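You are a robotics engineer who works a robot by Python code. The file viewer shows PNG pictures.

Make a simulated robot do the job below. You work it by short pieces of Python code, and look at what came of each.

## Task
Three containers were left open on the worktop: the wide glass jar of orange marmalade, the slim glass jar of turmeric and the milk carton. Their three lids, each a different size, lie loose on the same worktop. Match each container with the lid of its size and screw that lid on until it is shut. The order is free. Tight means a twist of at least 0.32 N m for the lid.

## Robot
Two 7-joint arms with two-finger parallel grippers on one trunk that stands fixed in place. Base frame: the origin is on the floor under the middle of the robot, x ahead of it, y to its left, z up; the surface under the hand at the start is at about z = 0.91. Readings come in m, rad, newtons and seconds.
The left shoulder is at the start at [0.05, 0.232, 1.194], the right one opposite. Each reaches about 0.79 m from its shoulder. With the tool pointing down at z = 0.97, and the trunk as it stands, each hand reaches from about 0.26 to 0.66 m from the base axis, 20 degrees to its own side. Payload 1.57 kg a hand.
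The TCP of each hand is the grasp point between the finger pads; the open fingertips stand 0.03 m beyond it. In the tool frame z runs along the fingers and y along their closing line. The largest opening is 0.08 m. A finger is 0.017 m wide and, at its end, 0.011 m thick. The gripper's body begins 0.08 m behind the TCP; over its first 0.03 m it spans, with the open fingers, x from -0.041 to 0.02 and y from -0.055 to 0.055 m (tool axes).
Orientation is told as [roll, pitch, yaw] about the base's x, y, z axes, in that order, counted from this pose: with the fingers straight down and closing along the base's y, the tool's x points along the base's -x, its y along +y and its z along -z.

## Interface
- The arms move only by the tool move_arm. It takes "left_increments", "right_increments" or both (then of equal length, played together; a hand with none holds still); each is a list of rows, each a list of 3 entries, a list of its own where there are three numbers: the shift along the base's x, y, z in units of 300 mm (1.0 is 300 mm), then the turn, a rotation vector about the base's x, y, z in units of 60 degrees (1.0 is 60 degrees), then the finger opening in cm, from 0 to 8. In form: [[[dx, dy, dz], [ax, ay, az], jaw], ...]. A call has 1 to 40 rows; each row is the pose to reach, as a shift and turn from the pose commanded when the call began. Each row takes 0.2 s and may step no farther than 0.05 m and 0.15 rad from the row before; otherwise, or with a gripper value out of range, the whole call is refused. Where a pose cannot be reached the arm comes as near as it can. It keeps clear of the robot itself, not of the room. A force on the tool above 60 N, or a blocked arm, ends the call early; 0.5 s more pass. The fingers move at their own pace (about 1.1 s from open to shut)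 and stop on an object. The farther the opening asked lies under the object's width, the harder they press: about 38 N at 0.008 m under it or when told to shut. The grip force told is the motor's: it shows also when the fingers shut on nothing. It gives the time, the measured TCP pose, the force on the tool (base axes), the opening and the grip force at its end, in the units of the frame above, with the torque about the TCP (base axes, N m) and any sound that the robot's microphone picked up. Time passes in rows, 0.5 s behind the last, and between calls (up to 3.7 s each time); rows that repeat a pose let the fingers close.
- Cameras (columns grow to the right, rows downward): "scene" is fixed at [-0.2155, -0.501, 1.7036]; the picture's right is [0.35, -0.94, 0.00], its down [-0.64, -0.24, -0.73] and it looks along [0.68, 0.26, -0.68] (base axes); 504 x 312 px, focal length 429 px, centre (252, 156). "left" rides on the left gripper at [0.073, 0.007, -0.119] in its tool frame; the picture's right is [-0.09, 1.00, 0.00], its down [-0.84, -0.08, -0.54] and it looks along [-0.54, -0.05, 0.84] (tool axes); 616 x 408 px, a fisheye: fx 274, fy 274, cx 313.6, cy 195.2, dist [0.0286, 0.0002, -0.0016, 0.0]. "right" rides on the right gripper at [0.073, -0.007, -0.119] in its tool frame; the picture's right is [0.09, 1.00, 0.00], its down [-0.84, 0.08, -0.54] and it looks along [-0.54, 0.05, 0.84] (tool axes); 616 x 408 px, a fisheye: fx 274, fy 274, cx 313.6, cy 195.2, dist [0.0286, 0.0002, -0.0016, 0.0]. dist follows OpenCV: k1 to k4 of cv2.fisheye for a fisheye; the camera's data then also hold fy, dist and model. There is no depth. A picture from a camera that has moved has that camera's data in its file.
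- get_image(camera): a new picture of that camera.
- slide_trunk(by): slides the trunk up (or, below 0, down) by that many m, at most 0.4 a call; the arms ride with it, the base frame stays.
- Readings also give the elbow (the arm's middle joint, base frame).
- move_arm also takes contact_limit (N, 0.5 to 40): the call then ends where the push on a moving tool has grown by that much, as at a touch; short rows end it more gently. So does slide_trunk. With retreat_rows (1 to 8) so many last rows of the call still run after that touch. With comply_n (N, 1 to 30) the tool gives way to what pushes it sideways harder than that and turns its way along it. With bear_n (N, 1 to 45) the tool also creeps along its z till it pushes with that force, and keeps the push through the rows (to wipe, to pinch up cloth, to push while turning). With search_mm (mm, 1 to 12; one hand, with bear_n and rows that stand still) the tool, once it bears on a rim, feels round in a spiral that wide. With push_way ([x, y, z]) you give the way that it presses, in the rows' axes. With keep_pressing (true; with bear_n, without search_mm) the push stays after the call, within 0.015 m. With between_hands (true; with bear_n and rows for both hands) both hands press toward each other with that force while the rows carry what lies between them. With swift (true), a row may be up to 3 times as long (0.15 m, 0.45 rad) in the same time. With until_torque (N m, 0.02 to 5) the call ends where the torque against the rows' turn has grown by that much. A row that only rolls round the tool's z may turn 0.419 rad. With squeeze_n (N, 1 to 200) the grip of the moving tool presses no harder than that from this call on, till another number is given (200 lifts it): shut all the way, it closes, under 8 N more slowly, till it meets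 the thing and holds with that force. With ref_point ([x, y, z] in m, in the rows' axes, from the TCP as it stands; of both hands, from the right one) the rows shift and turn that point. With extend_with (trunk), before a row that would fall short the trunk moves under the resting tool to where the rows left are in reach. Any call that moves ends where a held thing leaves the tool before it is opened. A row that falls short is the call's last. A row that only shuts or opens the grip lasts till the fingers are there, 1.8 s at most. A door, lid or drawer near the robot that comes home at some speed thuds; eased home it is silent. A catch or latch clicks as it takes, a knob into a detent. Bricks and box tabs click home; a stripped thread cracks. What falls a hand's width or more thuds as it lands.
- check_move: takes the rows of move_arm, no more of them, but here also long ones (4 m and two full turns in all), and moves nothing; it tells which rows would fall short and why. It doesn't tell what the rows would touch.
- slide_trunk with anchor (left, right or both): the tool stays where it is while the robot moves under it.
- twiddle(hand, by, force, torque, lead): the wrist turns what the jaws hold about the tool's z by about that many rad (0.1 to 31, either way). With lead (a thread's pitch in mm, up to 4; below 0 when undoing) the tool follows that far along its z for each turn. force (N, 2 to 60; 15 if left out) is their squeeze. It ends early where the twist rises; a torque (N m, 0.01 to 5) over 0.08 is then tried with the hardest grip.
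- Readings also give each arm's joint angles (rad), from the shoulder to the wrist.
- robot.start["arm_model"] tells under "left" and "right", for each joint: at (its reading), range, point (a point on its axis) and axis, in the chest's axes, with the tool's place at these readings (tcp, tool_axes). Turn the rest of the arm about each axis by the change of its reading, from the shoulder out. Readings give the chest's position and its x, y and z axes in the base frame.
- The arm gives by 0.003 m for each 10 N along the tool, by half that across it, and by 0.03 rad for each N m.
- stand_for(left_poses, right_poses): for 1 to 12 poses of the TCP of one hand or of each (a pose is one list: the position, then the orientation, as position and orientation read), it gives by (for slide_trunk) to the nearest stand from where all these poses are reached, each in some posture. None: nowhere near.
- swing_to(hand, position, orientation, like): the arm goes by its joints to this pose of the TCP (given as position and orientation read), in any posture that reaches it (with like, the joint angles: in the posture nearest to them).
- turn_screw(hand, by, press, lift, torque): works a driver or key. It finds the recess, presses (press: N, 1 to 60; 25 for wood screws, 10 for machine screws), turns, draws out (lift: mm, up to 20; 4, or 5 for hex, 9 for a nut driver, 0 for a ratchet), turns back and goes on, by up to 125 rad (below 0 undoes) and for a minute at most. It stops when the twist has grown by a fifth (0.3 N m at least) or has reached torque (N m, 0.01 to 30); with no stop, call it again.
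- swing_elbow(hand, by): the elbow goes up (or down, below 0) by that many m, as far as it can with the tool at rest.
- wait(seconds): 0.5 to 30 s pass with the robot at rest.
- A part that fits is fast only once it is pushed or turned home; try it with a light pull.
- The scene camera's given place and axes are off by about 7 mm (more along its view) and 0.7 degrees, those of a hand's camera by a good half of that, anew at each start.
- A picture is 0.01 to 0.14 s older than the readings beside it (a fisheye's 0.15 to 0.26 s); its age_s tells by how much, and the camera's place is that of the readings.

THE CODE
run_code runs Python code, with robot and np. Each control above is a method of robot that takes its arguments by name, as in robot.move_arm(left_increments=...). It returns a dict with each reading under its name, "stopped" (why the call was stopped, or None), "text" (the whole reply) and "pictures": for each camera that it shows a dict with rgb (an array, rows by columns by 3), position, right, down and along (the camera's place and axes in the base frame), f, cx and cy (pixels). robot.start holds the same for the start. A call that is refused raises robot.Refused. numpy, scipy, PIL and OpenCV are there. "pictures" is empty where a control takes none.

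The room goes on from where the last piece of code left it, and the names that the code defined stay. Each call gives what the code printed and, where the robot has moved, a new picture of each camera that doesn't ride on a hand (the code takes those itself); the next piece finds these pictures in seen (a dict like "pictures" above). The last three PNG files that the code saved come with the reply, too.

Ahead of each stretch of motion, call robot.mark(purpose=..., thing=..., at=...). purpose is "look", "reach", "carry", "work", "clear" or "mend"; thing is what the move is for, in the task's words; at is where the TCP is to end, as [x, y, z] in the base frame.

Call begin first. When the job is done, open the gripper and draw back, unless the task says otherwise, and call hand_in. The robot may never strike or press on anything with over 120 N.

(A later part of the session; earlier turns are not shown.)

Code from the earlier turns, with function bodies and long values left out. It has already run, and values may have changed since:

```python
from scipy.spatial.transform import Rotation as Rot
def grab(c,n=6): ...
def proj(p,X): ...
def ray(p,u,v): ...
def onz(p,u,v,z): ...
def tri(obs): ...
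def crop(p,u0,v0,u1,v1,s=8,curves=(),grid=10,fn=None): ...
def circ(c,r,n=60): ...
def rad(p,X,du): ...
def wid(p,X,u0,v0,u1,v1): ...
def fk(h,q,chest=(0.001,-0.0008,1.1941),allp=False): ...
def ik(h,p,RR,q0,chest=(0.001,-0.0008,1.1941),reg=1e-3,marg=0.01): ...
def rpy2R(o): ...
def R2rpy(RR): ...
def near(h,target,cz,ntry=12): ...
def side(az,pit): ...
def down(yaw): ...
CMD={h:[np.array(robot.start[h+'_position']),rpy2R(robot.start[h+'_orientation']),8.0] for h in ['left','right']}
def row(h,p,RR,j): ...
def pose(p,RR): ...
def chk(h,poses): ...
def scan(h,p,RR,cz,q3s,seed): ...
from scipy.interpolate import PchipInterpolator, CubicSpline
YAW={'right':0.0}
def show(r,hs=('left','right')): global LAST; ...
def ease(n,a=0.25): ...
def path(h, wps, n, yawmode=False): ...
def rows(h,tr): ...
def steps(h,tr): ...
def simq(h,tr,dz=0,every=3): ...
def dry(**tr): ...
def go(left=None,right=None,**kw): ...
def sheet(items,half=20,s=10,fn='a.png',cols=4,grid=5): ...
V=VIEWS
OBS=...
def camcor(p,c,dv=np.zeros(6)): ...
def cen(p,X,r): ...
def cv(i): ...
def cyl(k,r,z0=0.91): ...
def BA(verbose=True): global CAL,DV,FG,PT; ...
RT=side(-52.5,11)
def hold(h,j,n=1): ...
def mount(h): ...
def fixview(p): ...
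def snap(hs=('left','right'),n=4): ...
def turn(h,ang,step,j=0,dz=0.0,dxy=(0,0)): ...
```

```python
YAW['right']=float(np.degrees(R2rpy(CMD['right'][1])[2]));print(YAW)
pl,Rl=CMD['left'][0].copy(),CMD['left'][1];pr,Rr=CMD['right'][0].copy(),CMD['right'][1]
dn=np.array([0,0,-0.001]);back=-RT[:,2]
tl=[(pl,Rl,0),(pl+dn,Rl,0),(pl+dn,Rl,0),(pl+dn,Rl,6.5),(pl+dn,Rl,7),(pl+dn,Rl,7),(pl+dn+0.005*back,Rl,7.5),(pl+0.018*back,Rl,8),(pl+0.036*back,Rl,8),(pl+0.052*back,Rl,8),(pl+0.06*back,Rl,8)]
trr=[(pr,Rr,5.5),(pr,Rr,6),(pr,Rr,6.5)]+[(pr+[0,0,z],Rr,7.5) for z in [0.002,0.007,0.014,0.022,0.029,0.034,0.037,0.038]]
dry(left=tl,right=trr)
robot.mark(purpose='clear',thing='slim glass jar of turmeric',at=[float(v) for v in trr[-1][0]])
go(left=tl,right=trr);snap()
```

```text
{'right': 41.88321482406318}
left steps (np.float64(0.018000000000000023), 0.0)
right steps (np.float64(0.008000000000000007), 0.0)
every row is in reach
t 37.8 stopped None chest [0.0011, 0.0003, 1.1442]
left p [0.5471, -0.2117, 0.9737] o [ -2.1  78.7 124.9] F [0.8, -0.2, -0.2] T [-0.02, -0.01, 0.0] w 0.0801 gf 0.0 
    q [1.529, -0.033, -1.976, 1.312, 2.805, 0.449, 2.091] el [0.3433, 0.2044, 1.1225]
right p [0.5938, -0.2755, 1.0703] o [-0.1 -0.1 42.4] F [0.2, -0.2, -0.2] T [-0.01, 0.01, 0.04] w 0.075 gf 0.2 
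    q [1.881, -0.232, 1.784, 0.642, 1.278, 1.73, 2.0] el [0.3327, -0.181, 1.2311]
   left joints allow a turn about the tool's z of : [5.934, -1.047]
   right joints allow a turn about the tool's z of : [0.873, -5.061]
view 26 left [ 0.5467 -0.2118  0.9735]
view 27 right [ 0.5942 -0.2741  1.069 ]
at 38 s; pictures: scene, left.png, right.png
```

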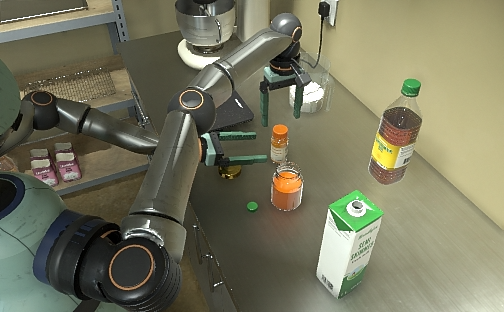

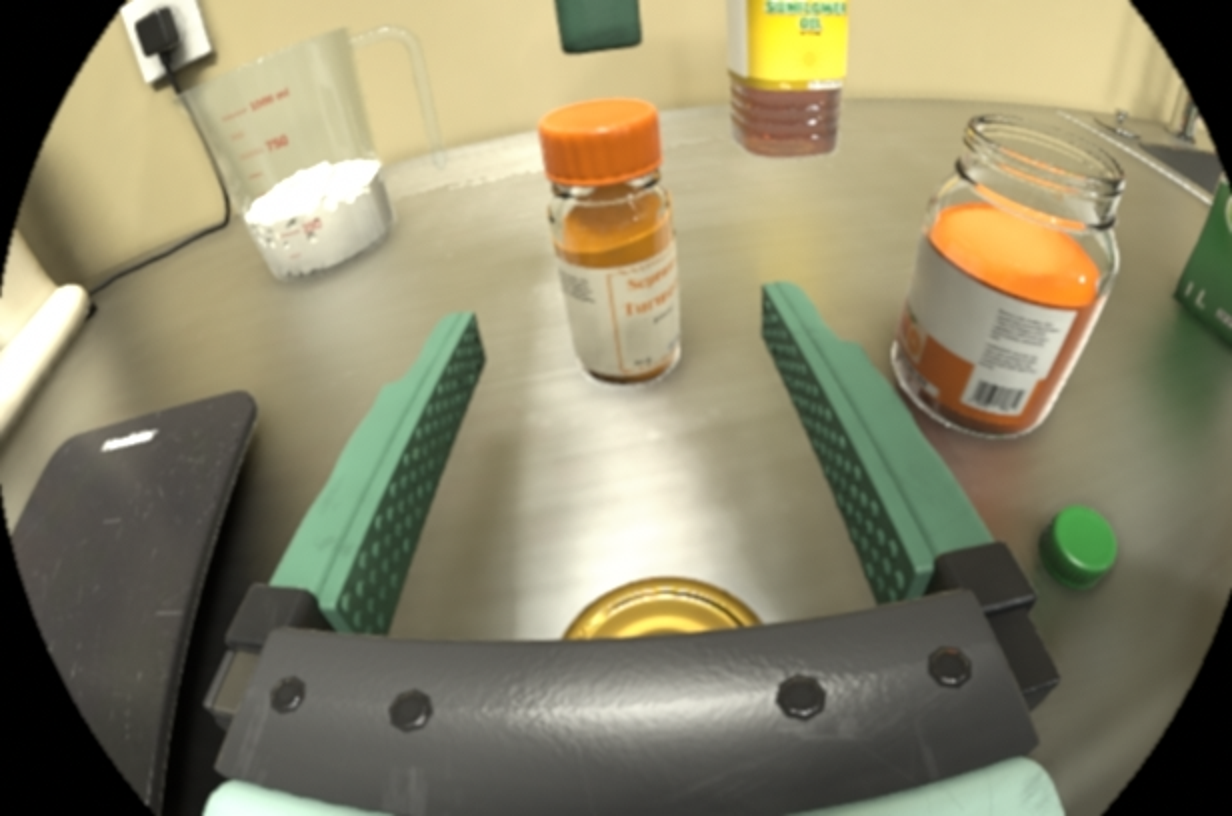

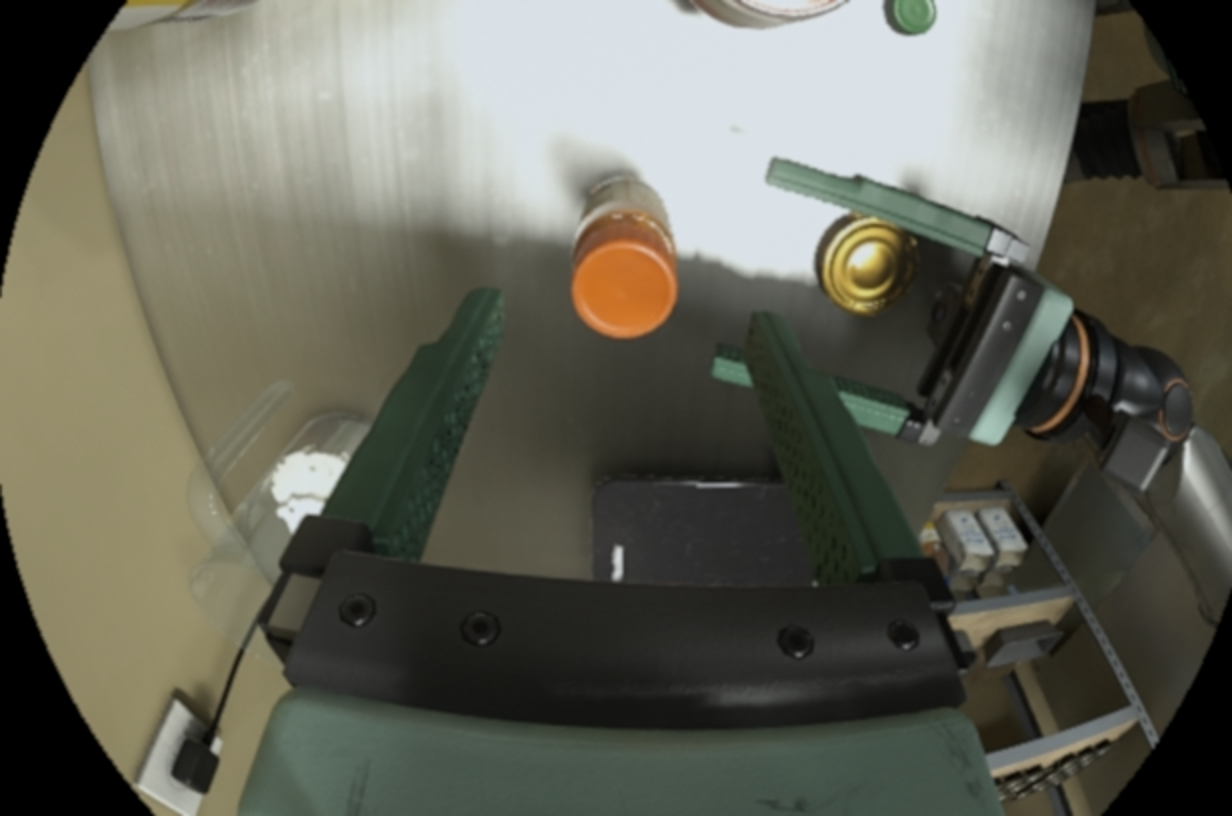

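```python
OBS['gold'][27]=(434.5,132.5);OBS['green'][26]=(541,269.5);OBS['green'][20]=(497.2,54.5)
sheet([(cv(27),PT['gold'],[circ(PT['gold'],0.028)],33),(cv(26),PT['green'],[circ(PT['green'],0.0125)],25),(cv(20),PT['green'],[circ(PT['green'],0.0125)],20),(cv(26),PT['marm'],[circ(PT['marm'],0.026)],50)])
M=np.array([*PT['marm'][:2],0.957]);G=PT['gold'].copy()
RM=side(-68,12);WAIT=np.array([0.39,-0.20,0.99])
tl=path('left',[(0.4,np.array([0.49,-0.19,0.985]),side(-59,11.5),8),(1,WAIT,RM,8)],12)
for yw in [100,160,200]:
    trr=path('right',[(0.6,np.array([0.53,-0.19,1.06]),42+(yw-42)*0.65,7.5),(1,np.array([*G[:2],0.943]),yw,7.5)],26,True)
    dry(left=tl+[tl[-1]]*14,right=trr)
for az in [-64,-68,-74]:
    for sh in [0.005,0.012]:
        RR=side(az,12);p=M-sh*RR[:,2]
        print(az,sh,chk('left',[(WAIT,RR),(p-0.08*RR[:,2],RR),(p,RR)])[:200])
for cz in [1.144,1.194]:
  for k,p in {'gold':[*G[:2],0.943],'goldup':[*G[:2],1.04],'green':[0.4104,-0.2683,0.942],'marm':[*M[:2],1.05]}.items():
    print(k,cz);scan('right',np.array(p),down(0),cz,[-2.55,-2.2,-1.8,-1.4,-1,0,1.4,1.8,2.2,2.4,2.565],0)
```

```text
left steps (np.float64(0.01726277723029453), 0.028838354130380325)
right steps (np.float64(0.01715068546664942), 0.05372748876903161)
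right hand would fall short: row 11, 12, 13, 14, 15, 16, 17, 18, 19, 20, 21, 22, 23, 24, 25, 26 (row 11: the arm would meet the robot's body; short by 0.005 m and 0.035 rad; another posture of the arm reaches the last pose; with extend_with the robot looks for a place from which the rows are in reach)
left steps (np.float64(0.01726277723029453), 0.028838354130380325)
right steps (np.float64(0.01715068546664942), 0.10910606774257739)
right hand would fall short: row 11, 12, 13, 14, 15, 16, 17, 18, 19, 20, 21, 22, 23, 24, 25, 26 (row 11: the arm would meet the robot's body; short by 0.005 m and 0.07 rad; another posture of the arm reaches the last pose; with extend_with the robot looks for a place from which the rows are in reach)
left steps (np.float64(0.01726277723029453), 0.028838354130380325)
right steps (np.float64(0.01715068546664942), 0.14602512793388514)
right hand would fall short: row 11, 12, 13, 14, 15, 16, 17, 18, 19, 20, 21, 22, 23, 24, 25, 26 (row 11: the arm would meet the robot's body; short by 0.005 m and 0.105 rad; another posture of the arm reaches the last pose; with extend_with the robot looks for a place from which the rows are in reach)
-64 0.005 every row is in reach
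-64 0.012 every row is in reach
-68 0.005 every row is in reach
-68 0.012 every row is in reach
-74 0.005 every row is in reach
-74 0.012 every row is in reach
gold 1.144
    [ 2.16  0.28 -2.55  1.44 -0.77  1.02  0.  ] elbow [ 0.298 -0.303  1.291] yaw@q7=0 -144.0
    [ 1.99  0.45 -2.2   1.44 -1.12  1.22  0.  ] elbow [ 0.305 -0.347  1.243] yaw@q7=0 -135.0
    [ 1.74  0.55 -1.8   1.44 -1.41  1.45  0.  ] elbow [ 0.309 -0.371  1.183] yaw@q7=0 -131.0
    [ 1.48  0.56 -1.4   1.44 -1.66  1.68  0.  ] elbow [ 0.311 -0.372  1.124] yaw@q7=0 -130.0
    [ 1.23  0.47 -1.    1.44 -1.95  1.92  0.  ] elbow [ 0.309 -0.352  1.064] yaw@q7=0 -134.0
goldup 1.144
    [ 2.35  0.26 -2.55  1.37 -0.62  1.22  0.  ] elbow [ 0.268 -0.297  1.334] yaw@q7=0 -149.0
    [ 2.18  0.42 -2.2   1.37 -0.96  1.39  0.  ] elbow [ 0.284 -0.34   1.291] yaw@q7=0 -139.0
    [ 1.94  0.52 -1.8   1.37 -1.25  1.6   0.  ] elbow [ 0.3   -0.363  1.236] yaw@q7=0 -133.0
    [ 1.69  0.53 -1.4   1.37 -1.51  1.82  0.  ] elbow [ 0.313 -0.364  1.179] yaw@q7=0 -131.0
green 1.144
    [ 2.34  0.79 -2.55  1.94 -1.18  1.07  0.  ] elbow [ 0.217 -0.435  1.281] yaw@q7=0 -135.0
    [ 2.09  0.96 -2.2   1.94 -1.36  1.3   0.  ] elbow [ 0.216 -0.464  1.225] yaw@q7=0 -131.0
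    [ 1.78  1.03 -1.8   1.94 -1.49  1.49  0.  ] elbow [ 0.216 -0.476  1.174] yaw@q7=0 -129.0
    [ 1.45  1.04 -1.4   1.94 -1.6   1.66  0.  ] elbow [ 0.217 -0.477  1.128] yaw@q7=0 -129.0
    [ 1.14  0.97 -1.    1.94 -1.73  1.84  0.  ] elbow [ 0.219 -0.467  1.078] yaw@q7=0 -130.0
marm 1.144
    [ 2.47  0.77 -2.55  1.55 -0.96  1.37  0.  ] elbow [ 0.199 -0.431  1.305] yaw@q7=0 -157.0
    [ 2.27  0.91 -2.2   1.55 -1.16  1.54  0.  ] elbow [ 0.206 -0.456  1.26 ] yaw@q7=0 -151.0
    [ 2.01  0.98 -1.8   1.55 -1.34  1.71  0.  ] elbow [ 0.215 -0.468  1.215] yaw@q7=0 -148.0
    [ 1.72  0.99 -1.4   1.55 -1.49  1.87  0.  ] elbow [ 0.227 -0.468  1.174] yaw@q7=0 -147.0
    [ 2.27 -0.4   2.2   1.55  0.9   1.33  0.  ] elbow [ 0.27  -0.133  1.315] yaw@q7=0 131.0
    [ 2.39 -0.3   2.4   1.55  0.72  1.22  0.  ] elbow [ 0.256 -0.159  1.343] yaw@q7=0 137.0
    [ 2.48 -0.19  2.56  1.55  0.53  1.14  0.  ] elbow [ 0.243 -0.188  1.364] yaw@q7=0 144.0
gold 1.194
    [ 2.05  0.27 -2.55  1.43 -0.84  0.93  0.  ] elbow [ 0.313 -0.302  1.312] yaw@q7=0 -142.0
    [ 1.87  0.45 -2.2   1.43 -1.2   1.14  0.  ] elbow [ 0.314 -0.346  1.264] yaw@q7=0 -134.0
    [ 1.63  0.55 -1.8   1.43 -1.49  1.38  0.  ] elbow [ 0.312 -0.369  1.205] yaw@q7=0 -130.0
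    [ 1.37  0.55 -1.4   1.43 -1.75  1.61  0.  ] elbow [ 0.307 -0.371  1.145] yaw@q7=0 -131.0
    [ 1.12  0.47 -1.    1.43 -2.03  1.84  0.  ] elbow [ 0.299 -0.351  1.086] yaw@q7=0 -135.0
goldup 1.194
    [ 2.26  0.27 -2.55  1.42 -0.69  1.11  0.  ] elbow [ 0.283 -0.301  1.363] yaw@q7=0 -147.0
    [ 2.08  0.44 -2.2   1.42 -1.04  1.3   0.  ] elbow [ 0.295 -0.345  1.318] yaw@q7=0 -137.0
    [ 1.84  0.54 -1.8   1.42 -1.33  1.52  0.  ] elbow [ 0.305 -0.368  1.259] yaw@q7=0 -132.0
    [ 1.58  0.55 -1.4   1.42 -1.59  1.75  0.  ] elbow [ 0.312 -0.37   1.2  ] yaw@q7=0 -130.0
    [ 1.34  0.46 -1.    1.42 -1.87  1.98  0.  ] elbow [ 0.317 -0.35   1.141] yaw@q7=0 -133.0
green 1.194
    [ 2.19  0.79 -2.55  1.93 -1.29  0.98  0.  ] elbow [ 0.236 -0.433  1.307] yaw@q7=0 -132.0
    [ 1.95  0.95 -2.2   1.93 -1.46  1.2   0.  ] elbow [ 0.227 -0.463  1.252] yaw@q7=0 -129.0
    [ 1.64  1.03 -1.8   1.93 -1.6   1.4   0.  ] elbow [ 0.22  -0.475  1.201] yaw@q7=0 -129.0
    [ 1.32  1.03 -1.4   1.93 -1.71  1.57  0.  ] elbow [ 0.214 -0.476  1.155] yaw@q7=0 -129.0
    [ 1.    0.97 -1.    1.93 -1.84  1.75  0.  ] elbow [ 0.209 -0.466  1.105] yaw@q7=0 -132.0
marm 1.194
    [ 2.38  0.81 -2.55  1.61 -1.03  1.27  0.  ] elbow [ 0.209 -0.438  1.336] yaw@q7=0 -154.0
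    [ 2.17  0.95 -2.2   1.61 -1.24  1.44  0.  ] elbow [ 0.21  -0.462  1.289] yaw@q7=0 -150.0
    [ 1.9   1.02 -1.8   1.61 -1.4   1.61  0.  ] elbow [ 0.215 -0.473  1.244] yaw@q7=0 -147.0
    [ 1.6   1.02 -1.4   1.61 -1.55  1.77  0.  ] elbow [ 0.221 -0.474  1.203] yaw@q7=0 -146.0
    [ 1.32  0.96 -1.    1.61 -1.71  1.94  0.  ] elbow [ 0.23  -0.465  1.16 ] yaw@q7=0 -147.0
    [ 2.3  -0.31  2.4   1.61  0.82  1.12  0.  ] elbow [ 0.273 -0.155  1.372] yaw@q7=0 133.0
    [ 2.39 -0.2   2.56  1.61  0.62  1.02  0.  ] elbow [ 0.262 -0.185  1.394] yaw@q7=0 141.0
at 38 s; pictures: scene, a.png
```

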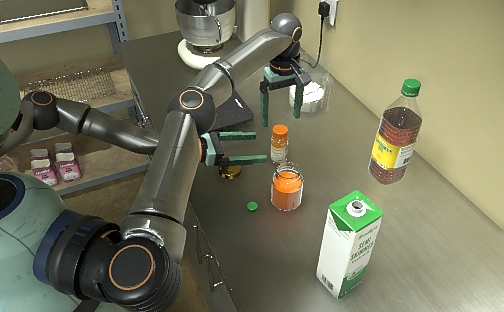

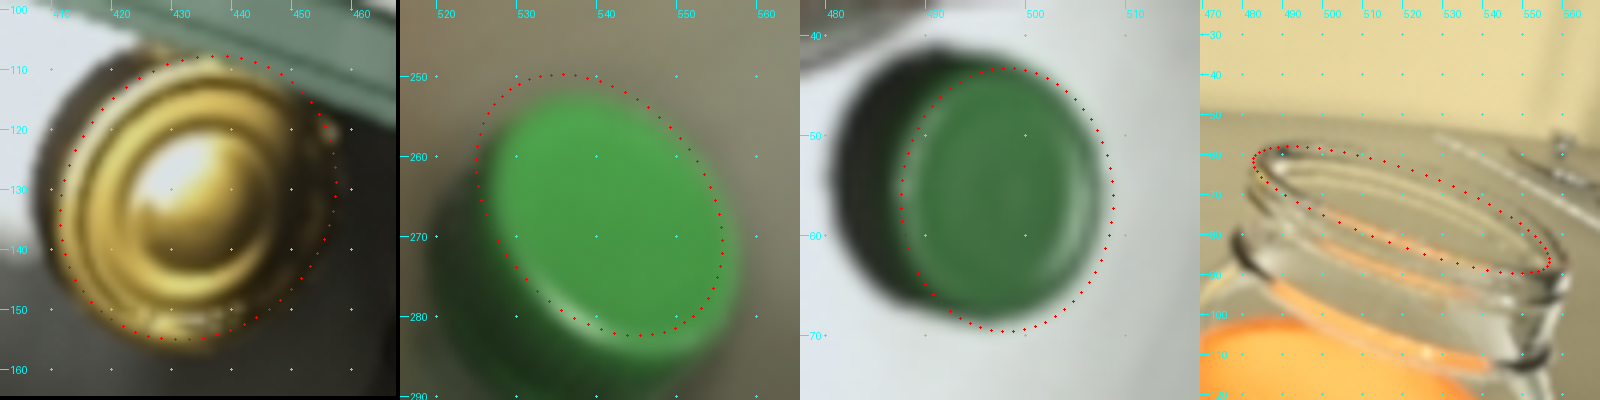

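```python
OBS['gold'][27]=(433.8,132.3);OBS['green'][26]=(542,269);OBS['green'][20]=(497.4,55.5);BA(False);print(PT)
def lean(az,t,camside):
    # wrist displaced toward azimuth az by tilt t, closing line level; camera on the lean side (+1) or opposite (-1)
    yaw=az-180 if camside>0 else az
    ax=np.array([-np.sin(np.radians(az)),np.cos(np.radians(az)),0])
    return Rot.from_rotvec(ax*np.radians(t)).as_matrix()@down(yaw)
for k in ['gold','green']:
  for cz in [1.144,1.194,1.27]:
    out=[]
    for az in [-20,-40,-60,-80,-100,-120,-140]:
        lo_,hi_=0,45
        for it in range(6):
            t=(lo_+hi_)/2;RR=lean(az,t,1);p=np.array([*PT[k][:2],0.917])-0.024*RR[:,2]
            q,e,er=ik('right',p,RR,np.array([2.2,-0.35,2.5,1.5,0.8,0.9,0]),(0.001,0.0003,cz),reg=1e-4,marg=0.015)
            if e<3e-4 and er<2e-3: hi_=t
            else: lo_=t
        out.append((az,round(hi_,1)))
    print(k,cz,out)
```

```text
{'orange': array([ 0.3264, -0.3533,  0.9291]), 'green': array([ 0.4105, -0.2684,  0.9212]), 'gold': array([ 0.5093, -0.1688,  0.9231]), 'spout': array([ 0.2939, -0.4986,  1.1455]), 'marm': array([ 0.4645, -0.3353,  1.0117]), 'turm': array([ 0.6276, -0.288 ,  1.0067])}
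gold 1.144 [(-20, 16.9), (-40, 16.2), (-60, 16.9), (-80, 19.7), (-100, 25.3), (-120, 38.0), (-140, 45)]
gold 1.194 [(-20, 16.2), (-40, 15.5), (-60, 16.2), (-80, 19.0), (-100, 24.6), (-120, 36.6), (-140, 45)]
gold 1.27 [(-20, 13.4), (-40, 13.4), (-60, 14.1), (-80, 16.2), (-100, 21.8), (-120, 32.3), (-140, 45)]
green 1.144 [(-20, 12.7), (-40, 9.8), (-60, 8.4), (-80, 8.4), (-100, 9.1), (-120, 11.2), (-140, 16.9)]
green 1.194 [(-20, 12.0), (-40, 9.1), (-60, 8.4), (-80, 7.7), (-100, 9.1), (-120, 11.2), (-140, 16.2)]
green 1.27 [(-20, 9.8), (-40, 7.7), (-60, 7.0), (-80, 7.0), (-100, 7.7), (-120, 9.8), (-140, 14.8)]
at 38 s; pictures: none, as the robot has not moved
```

```python
def leanR(az,t,yaw):
    ax=np.array([-np.sin(np.radians(az)),np.cos(np.radians(az)),0]);return Rot.from_rotvec(ax*np.radians(t)).as_matrix()@down(yaw)
def lpath(w,n,a=0.2):
    # rows of (s,x,y,z,az,tilt,yaw,jaw), first is the start
    w=np.array(w,float);v=PchipInterpolator(w[:,0],w[:,1:])(np.clip(ease(n,a),0,1))
    return [(x[:3],leanR(*x[3:6]),float(np.clip(x[6],0,8))) for x in v]
G=PT['gold'].copy();AZ,TL,YW=-52,18.5,308
RG=leanR(AZ,TL,YW);GG=np.array([*G[:2],0.918])-0.0258*RG[:,2];print(GG)
WAIT=np.array([0.375,-0.195,0.988]);RM=side(-66,12)
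tl=path('left',[(0.4,np.array([0.485,-0.188,0.985]),side(-58,11.5),8),(1,WAIT,RM,8)],14)
w=[(0,*CMD['right'][0],AZ,0,YAW['right'],7.5),(0.35,0.58,-0.255,1.073,AZ,2,140,7.5),(0.7,0.545,-0.21,1.055,AZ,11,238,7.5),(1,*(GG+[0,0,0.035]),AZ,TL,YW,7.5)]
trr=lpath(w,38,0.12);tl=tl+[tl[-1]]*24
dry(left=tl+tl[-1:]*2,right=trr+[(GG+[0,0,0.015],RG,7.5),(GG,RG,7.5)])
simq('right',trr,every=4)
```

```text
[ 0.5143 -0.1752  0.9425]
left steps (np.float64(0.016507274746122538), 0.020965068102082353)
right steps (np.float64(0.020000000000000018), 0.14564254423076356)
every row is in reach
3 [ 0.593 -0.273  1.071] [ 1.89 -0.25  1.8   0.67  1.26  1.73  1.67] 0.0 el [ 0.328 -0.178  1.232] wr [ 0.593 -0.273  1.281]
7 [ 0.589 -0.267  1.073] [ 1.91 -0.27  1.83  0.71  1.24  1.72  1.1 ] 0.0 el [ 0.325 -0.172  1.236] wr [ 0.59  -0.269  1.283]
11 [ 0.583 -0.259  1.073] [ 1.93 -0.3   1.87  0.75  1.21  1.72  0.53] 0.0 el [ 0.322 -0.164  1.24 ] wr [ 0.586 -0.263  1.283]
15 [ 0.576 -0.249  1.072] [ 1.96 -0.33  1.92  0.8   1.18  1.72 -0.05] 0.0 el [ 0.318 -0.155  1.245] wr [ 0.582 -0.257  1.282]
19 [ 0.564 -0.234  1.068] [ 1.98 -0.36  1.99  0.86  1.16  1.72 -0.63] 0.0 el [ 0.313 -0.146  1.25 ] wr [ 0.577 -0.251  1.276]
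23 [ 0.551 -0.217  1.06 ] [ 2.01 -0.39  2.06  0.93  1.13  1.72 -1.2 ] 0.0 el [ 0.308 -0.137  1.255] wr [ 0.572 -0.244  1.267]
27 [ 0.539 -0.203  1.047] [ 2.06 -0.4   2.19  1.01  1.07  1.69 -1.71] 0.0 el [ 0.302 -0.132  1.263] wr [ 0.567 -0.239  1.252]
31 [ 0.527 -0.189  1.019] [ 2.08 -0.4   2.34  1.09  1.01  1.6  -2.19] 0.0 el [ 0.299 -0.13   1.268] wr [ 0.562 -0.233  1.222]
35 [ 0.516 -0.177  0.984] [ 2.07 -0.4   2.44  1.16  0.99  1.52 -2.61] 0.0 el [ 0.301 -0.129  1.264] wr [ 0.556 -0.229  1.184]
37 [ 0.514 -0.175  0.977] [ 2.07 -0.4   2.46  1.17  0.99  1.51 -2.69] 0.0 el [ 0.301 -0.129  1.263] wr [ 0.555 -0.228  1.177]
at 38 s; pictures: scene
```

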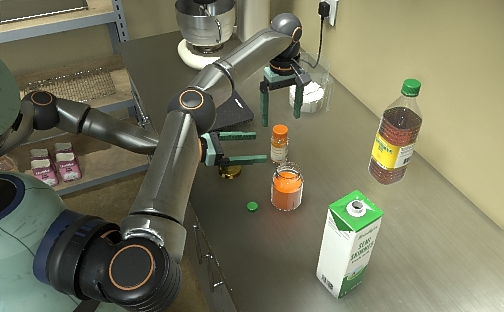

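```python
w=[(0,*CMD['right'][0],AZ,0,YAW['right'],7.5),(0.35,0.572,-0.245,1.085,AZ,4,140,7.5),(0.7,0.533,-0.197,1.065,AZ,14,238,7.5),(1,*(GG+[0,0,0.03]),AZ,TL,YW,7.5)]
trr=lpath(w,38,0.12)
c=robot.check_move(left_increments=rows('left',tl),right_increments=rows('right',trr))['text'];print(c,steps('right',trr))
if c.startswith('every'):
    robot.mark(purpose='reach',thing='gold lid of the marmalade jar',at=[float(v) for v in GG])
    go(left=tl,right=trr);YAW['right']=YW;snap()
    crop(cv(-1),220,70,410,220,7,[circ(PT['gold'],0.0285),circ([*PT['gold'][:2],0.910],0.029)],fn='a.png')
```

```text
every row is in reach (np.float64(0.011505358074173687), 0.14591614617801468)
t 45.9 stopped None chest [-0.0005, 0.0007, 1.1435]
left p [0.3762, -0.1946, 0.9894] o [ -2.1  77.8 111.2] F [-0.8, 0.1, 0.4] T [0.04, -0.01, -0.01] w 0.0801 gf 0.1 
    q [1.653, 0.11, -2.033, 1.953, 2.824, 0.688, 2.016] el [0.3455, 0.2459, 1.1584]
right p [0.5134, -0.1761, 0.9726] o [  0.1  18.5 -51.4] F [1.3, 0.8, 0.1] T [-0.03, -0.01, 0.03] w 0.075 gf 0.1 
    q [2.093, -0.351, 2.55, 1.162, 0.908, 1.457, -2.669] el [0.3009, -0.1419, 1.2686]
   left joints allow a turn about the tool's z of : [1.745, -1.047]
   right joints allow a turn about the tool's z of : [0.524, -0.349]
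view 28 left [ 0.3754 -0.193   0.9886]
view 29 right [ 0.5158 -0.1752  0.972 ]
at 46 s; pictures: scene, left.png, right.png, a.png
```

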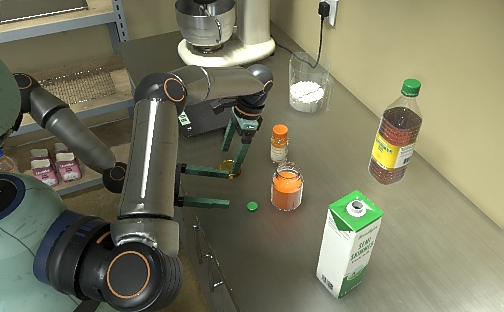

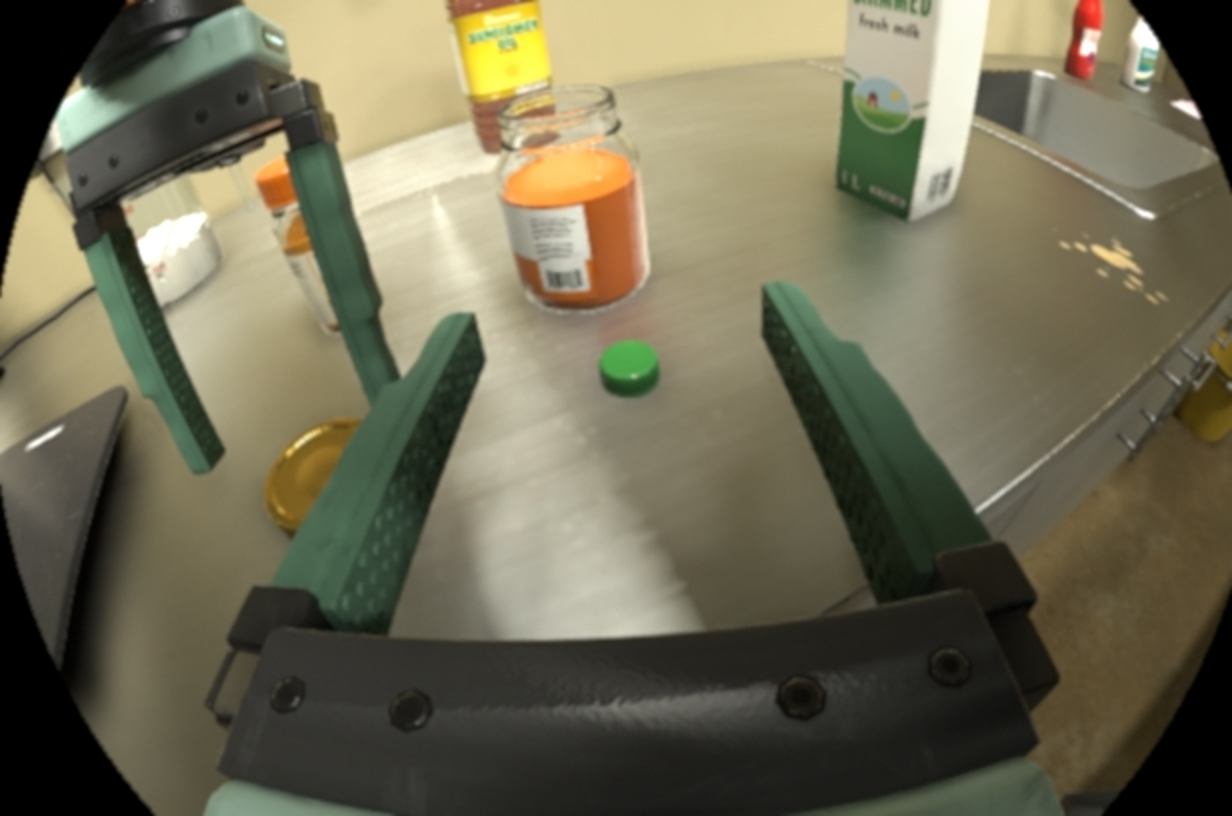

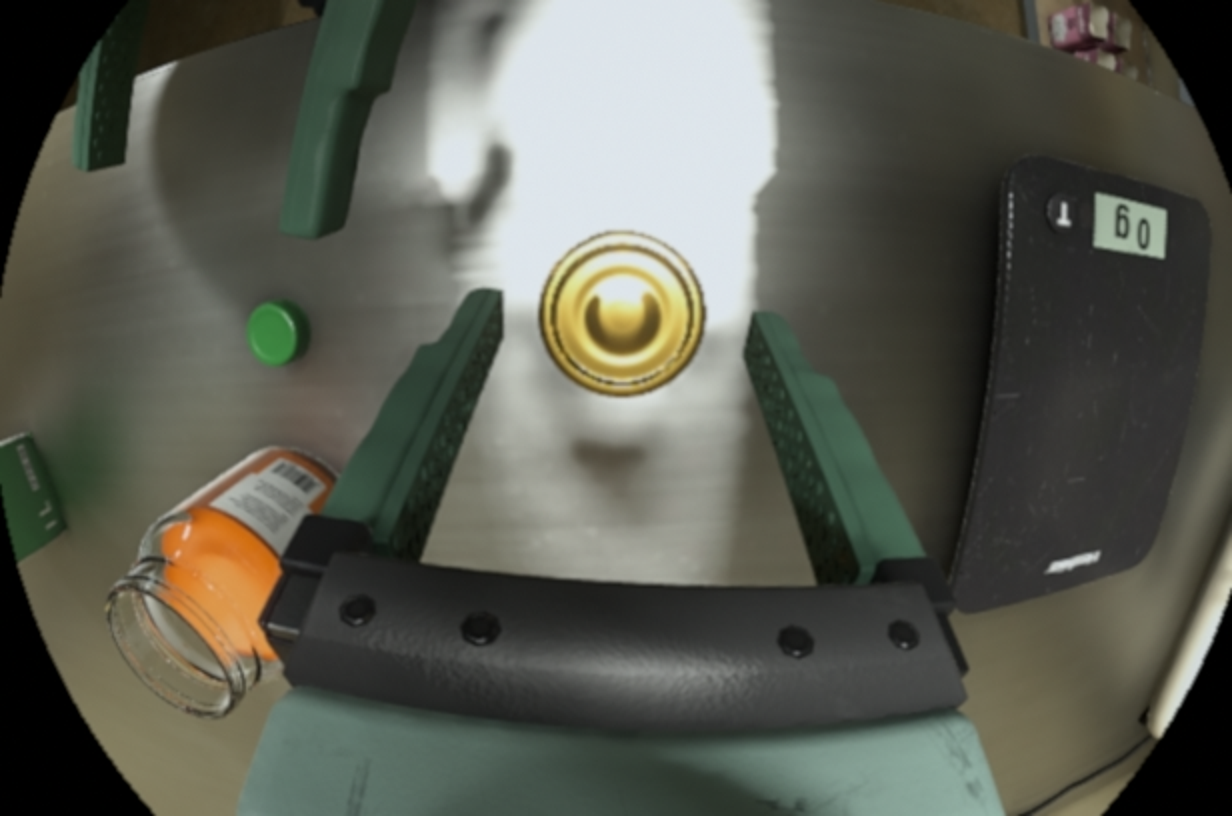

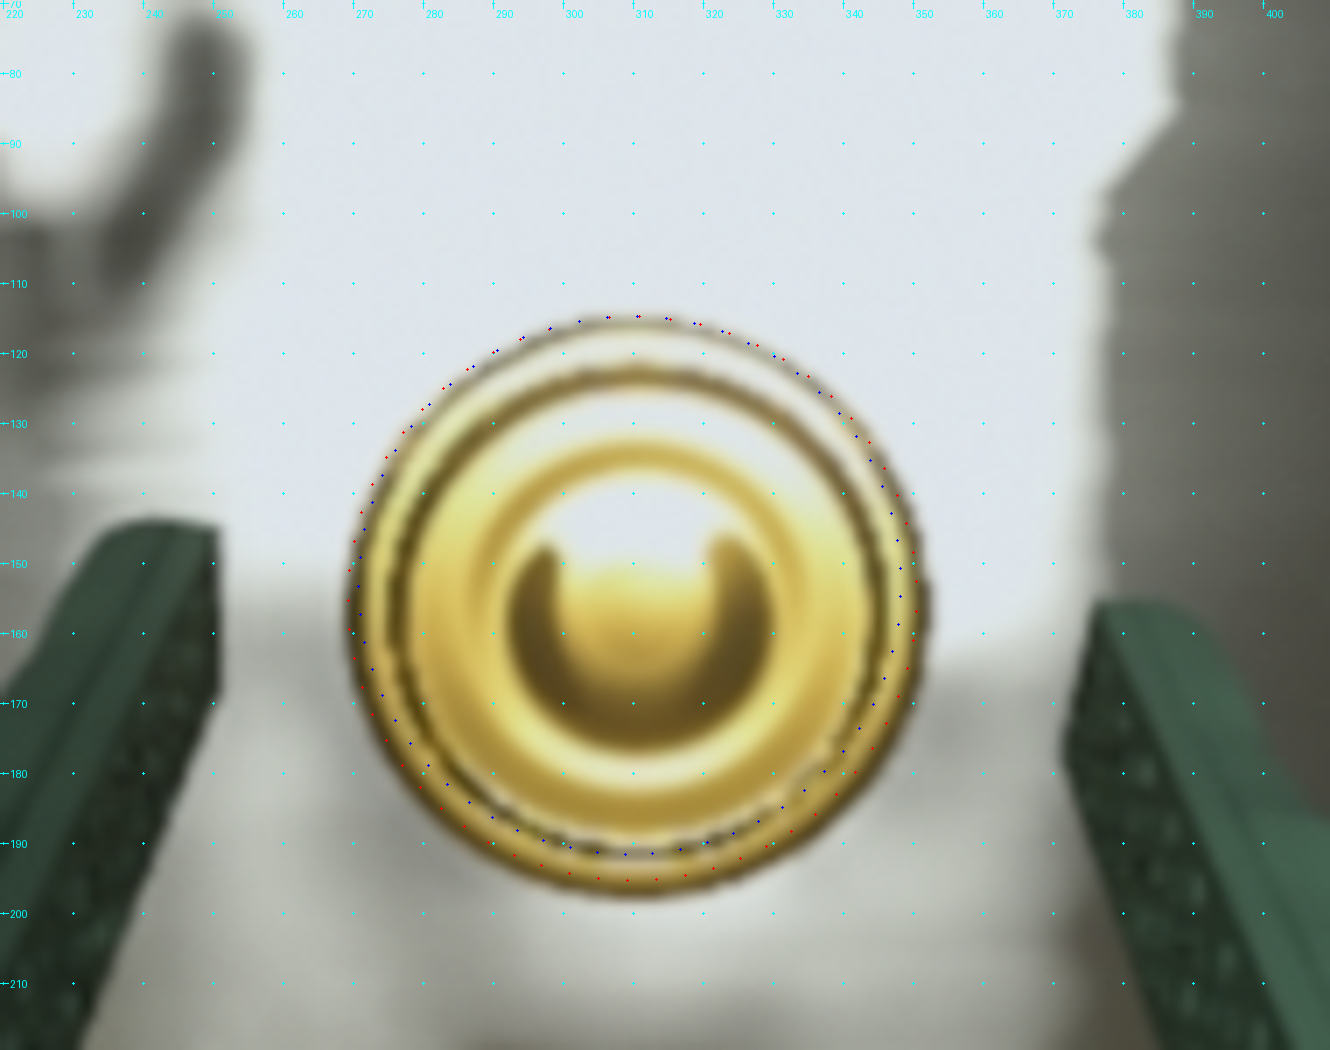

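```python
OBS['gold'][29]=(310.7,156.5);OBS['green'][29]=(135,166.3);OBS['green'][28]=(314.2,180.5);OBS['marm'][29]=(86,323.3);OBS['marm'][28]=(278,52.5)
BA()
sheet([(cv(29),PT['green'],[circ(PT['green'],0.0125)],25),(cv(28),PT['green'],[circ(PT['green'],0.0125),circ([*PT['green'][:2],0.91],0.013)],25),(cv(29),PT['marm'],[circ(PT['marm'],0.0265)],50),(cv(28),PT['marm'],[circ(PT['marm'],0.0265)],40)])
G=PT['gold'].copy();GG=np.array([*G[:2],0.918])-0.0258*RG[:,2];print(GG)
trr=[(GG+[0,0,z],RG,7.5) for z in [0.025,0.02,0.015,0.01,0.006,0.003,0.001,0]]
r=go(right=trr,contact_limit=4)
if not r['stopped']:
    go(right=hold('right',0))
snap()
```

```text
orange [ 0.3261 -0.3533  0.928 ] [[0.4, -0.1], [-0.1, -0.0], [-0.0, -0.0], [-0.3, -0.1], [0.3, 0.1], [-0.3, 0.1], [-0.1, -0.0], [0.0, 0.1]]
green [ 0.4104 -0.2683  0.9203] [[-0.1, -0.0], [-0.0, 0.0], [0.1, -0.2], [-0.2, -0.1], [0.6, 0.2], [0.2, 0.5], [0.1, -0.2], [-0.1, -0.1], [0.1, 0.2], [0.3, 0.3], [0.1, -0.5]]
gold [ 0.5099 -0.1689  0.9225] [[-0.4, -0.1], [-0.1, 0.5], [0.0, 0.3], [-0.3, 0.3], [-1.4, -0.5], [0.2, 0.1], [0.0, -0.2], [-0.2, -0.5]]
spout [ 0.2937 -0.4987  1.144 ] [[-0.3, 0.0], [-0.1, 0.0]]
marm [ 0.4642 -0.3355  1.0109] [[0.2, 0.2], [0.3, -0.1], [0.1, -0.5], [0.1, -0.1], [0.0, -0.2], [0.0, -0.1], [-0.0, -0.1], [-0.1, 0.2], [-0.4, 0.1]]
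turm [ 0.6275 -0.2883  1.0065] [[0.2, 0.0], [-0.2, 0.7], [0.2, -0.0], [0.7, -0.1], [-0.2, 0.4], [-0.1, 0.0]]
{'scene': array([-0.0026,  0.0024,  0.0122,  0.0019,  0.0055,  0.0048]), 'left': array([ 0.0006,  0.0009,  0.0102, -0.0044,  0.0091,  0.0098]), 'right': array([ 0.0011,  0.0018, -0.0048, -0.0093, -0.0013,  0.0009])} [-0.0007 -0.002   0.0008] 32.79481310061885
[ 0.5149 -0.1754  0.9425]
t 47.8 stopped None chest [-0.0006, 0.0007, 1.1435]
left p [0.3761, -0.1947, 0.9894] o [ -2.1  77.8 111.2] F [-0.8, -0.2, 0.0] T [0.02, 0.01, -0.01] w 0.0801 gf 0.2 
    q [1.653, 0.11, -2.033, 1.953, 2.824, 0.688, 2.016] el [0.3455, 0.2459, 1.1584]
right p [0.5151, -0.1761, 0.9427] o [  0.2  18.7 -51.4] F [0.1, 0.3, -0.3] T [0.02, 0.02, -0.01] w 0.075 gf 0.0 
    q [2.033, -0.347, 2.555, 1.159, 0.923, 1.403, -2.681] el [0.3085, -0.1413, 1.2512]
   right joints allow a turn about the tool's z of : [1.047, -0.175]
t 48.9 stopped None chest [-0.0006, 0.0007, 1.1435]
left p [0.3761, -0.1946, 0.9894] o [ -2.1  77.8 111.2] F [0.4, -0.4, 0.0] T [0.02, -0.02, -0.02] w 0.0801 gf 0.2 
    q [1.653, 0.11, -2.033, 1.953, 2.824, 0.688, 2.016] el [0.3455, 0.2459, 1.1584]
right p [0.5155, -0.1761, 0.9433] o [  0.1  18.6 -51.4] F [0.1, -0.1, -0.4] T [0.01, 0.02, 0.0] w 0.0597 gf 37.9 
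    q [2.032, -0.346, 2.555, 1.152, 0.923, 1.405, -2.679] el [0.3084, -0.1426, 1.2543]
   left_mean force : [-0.13, -0.13, 0.01]
   right_mean force : [0.02, 0.02, -0.1]
   right joints allow a turn about the tool's z of : [1.047, -0.175]
view 30 left [ 0.3754 -0.193   0.9886]
view 31 right [ 0.5179 -0.1753  0.942 ]
at 49 s; pictures: scene, a.png, left.png, right.png
```

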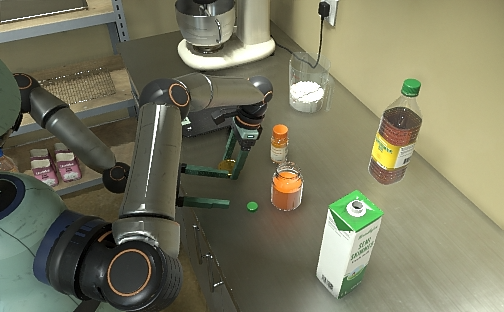

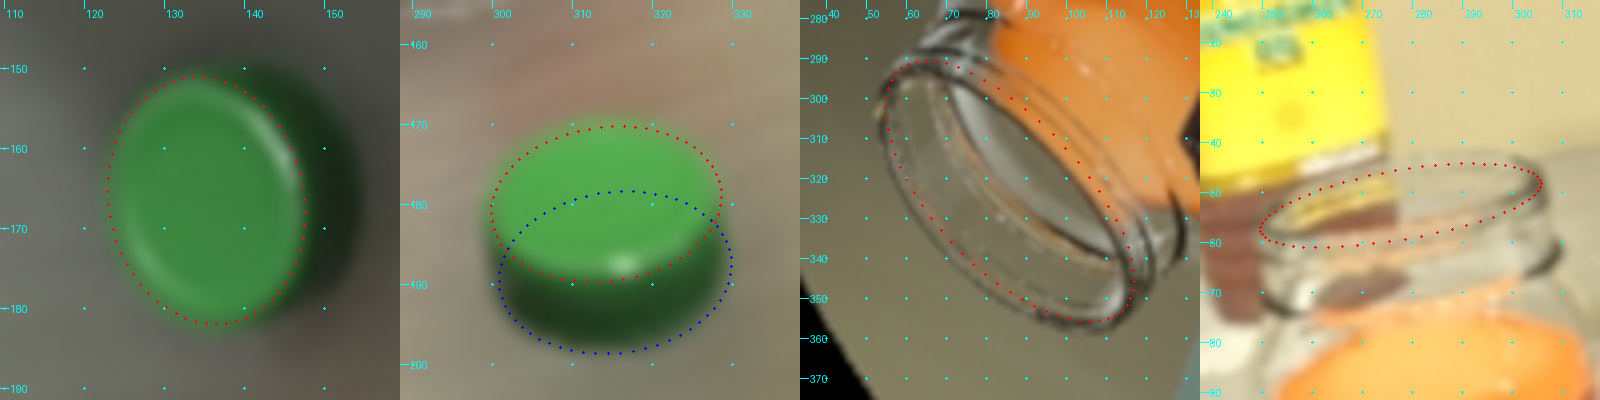

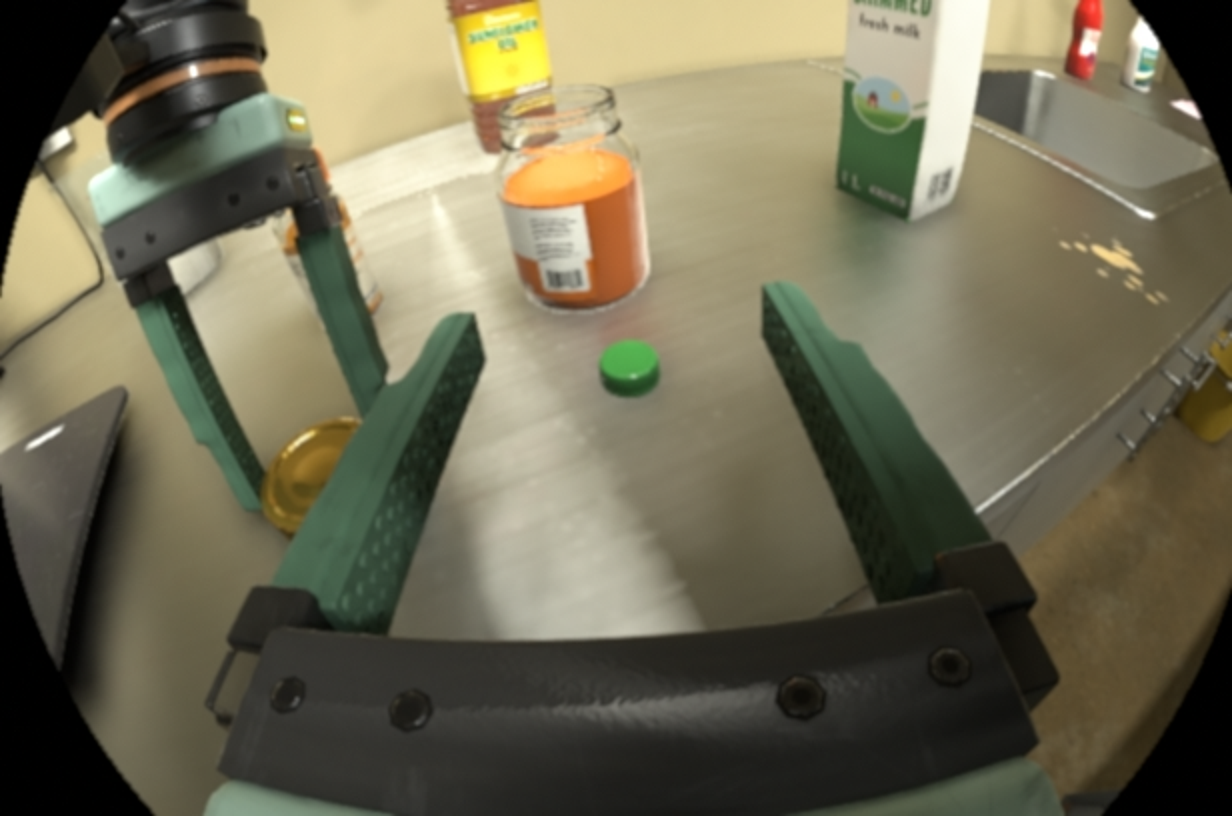

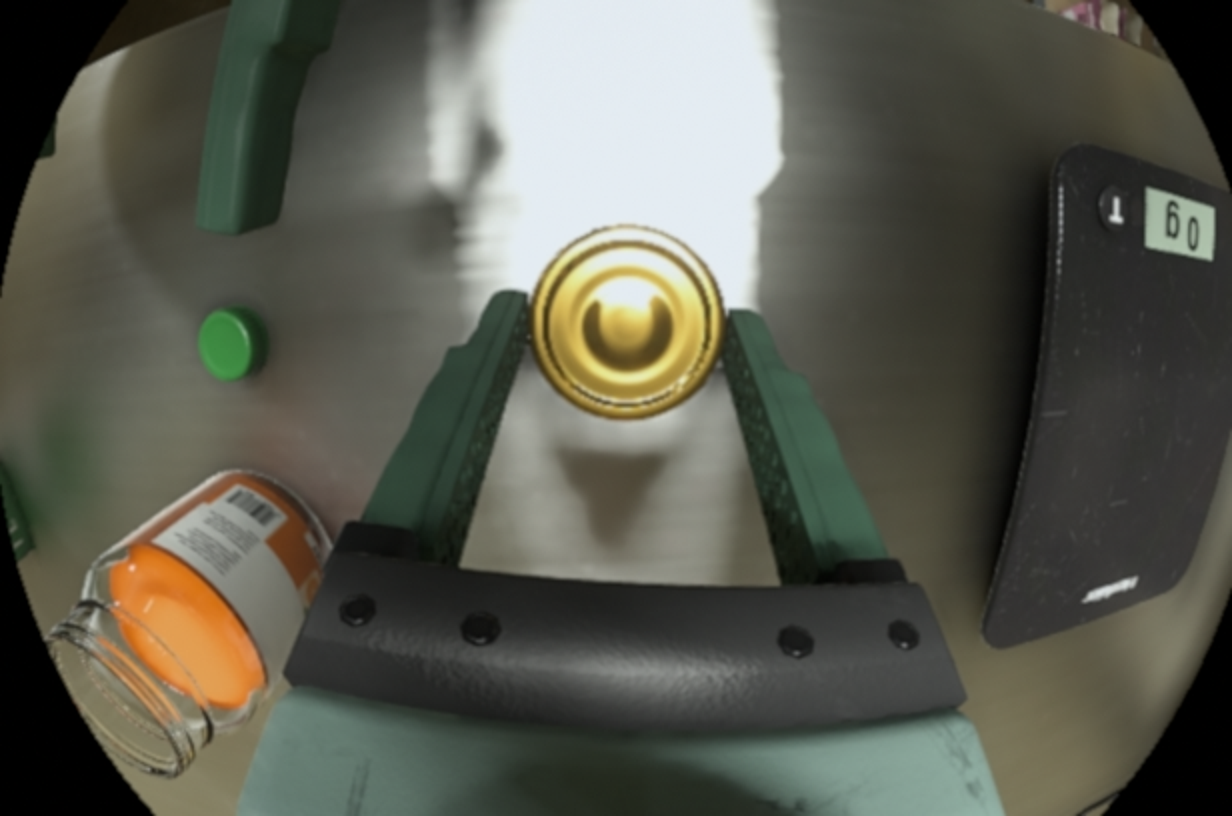

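```python
c31=cv(31);lo=onz(c31,313.3,160.5,V[31]['tcp'][2]-0.0205)-V[31]['tcp'];print('lid rel tcp',lo)
M=np.array([*PT['marm'][:2],0.956]);GM=M-0.011*RM[:,2];SHM=np.array([0.028,0.004,0])
MN=M+SHM;HOV=np.array([MN[0]-lo[0],MN[1]-lo[1],1.06])
p0=CMD['right'][0]
trr=path('right',[(0.3,p0+[0,-0.012,0.085],RG,0),(0.55,np.array([0.515,-0.24,1.073]),RG,0),(1,HOV,RG,0)],17)
tl=hold('left',8,5)+path('left',[(0.5,GM-0.068*RM[:,2],RM,8),(0.7,GM-0.04*RM[:,2],RM,8),(1,GM,RM,8)],17)
trr=trr+[trr[-1]]*5
c=robot.check_move(left_increments=rows('left',tl+[(GM+SHM,RM,8)]),right_increments=rows('right',trr+trr[-1:]))['text'];print(c,steps('right',trr),steps('left',tl))
print(np.array([RM.T@(p-GM) for p,_,_ in tl]).round(4))
if c.startswith('every'):
    robot.mark(purpose='carry',thing='gold lid to the wide glass jar of orange marmalade',at=[float(HOV[0]),float(HOV[1]),1.04])
    go(left=tl,right=trr);snap()
```

```text
lid rel tcp [-0.0059  0.0079 -0.0205]
every row is in reach (np.float64(0.02318616378272011), 1.0304144721788743e-16) (np.float64(0.013738688023754029), 8.967509989077175e-17)
[[-0.0029  0.0243 -0.1566]
 [-0.0029  0.0243 -0.1566]
 [-0.0029  0.0243 -0.1566]
 [-0.0029  0.0243 -0.1566]
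 [-0.0029  0.0243 -0.1566]
 [-0.0028  0.0232 -0.154 ]
 [-0.0024  0.0202 -0.1464]
 [-0.0019  0.0161 -0.1352]
 [-0.0014  0.0117 -0.1222]
 [-0.0009  0.0078 -0.1093]
 [-0.0006  0.0046 -0.0968]
 [-0.0003  0.0022 -0.0849]
 [-0.0001  0.0005 -0.0735]
 [ 0.     -0.0003 -0.0627]
 [ 0.     -0.0003 -0.0526]
 [ 0.     -0.     -0.0428]
 [-0.     -0.     -0.033 ]
 [ 0.     -0.     -0.0234]
 [-0.     -0.     -0.0142]
 [ 0.     -0.     -0.0066]
 [ 0.     -0.     -0.0017]
 [ 0.      0.      0.    ]]
t 53.7 stopped None chest [-0.0005, 0.0008, 1.143]
left p [0.4604, -0.3246, 0.9581] o [ -2.1  77.8 111.2] F [0.1, 0.1, 0.2] T [0.0, -0.01, 0.03] w 0.0801 gf 0.1 
    q [1.442, -0.3, -1.936, 1.121, 2.744, 0.298, 2.068] el [0.3244, 0.127, 1.1013]
right p [0.4986, -0.3419, 1.0607] o [  0.1  18.6 -51.4] F [-0.2, -0.8, 0.1] T [0.01, -0.03, -0.02] w 0.0597 gf 37.8 
    q [2.168, -0.026, 2.37, 0.997, 0.731, 1.696, -2.866] el [0.3027, -0.2377, 1.2952]
   left joints allow a turn about the tool's z of : [5.585, -1.222]
   right joints allow a turn about the tool's z of : [5.934, -0.175]
view 32 left [ 0.4593 -0.3231  0.9599]
view 33 right [ 0.4976 -0.3403  1.0596]
at 54 s; pictures: scene, left.png, right.png
```

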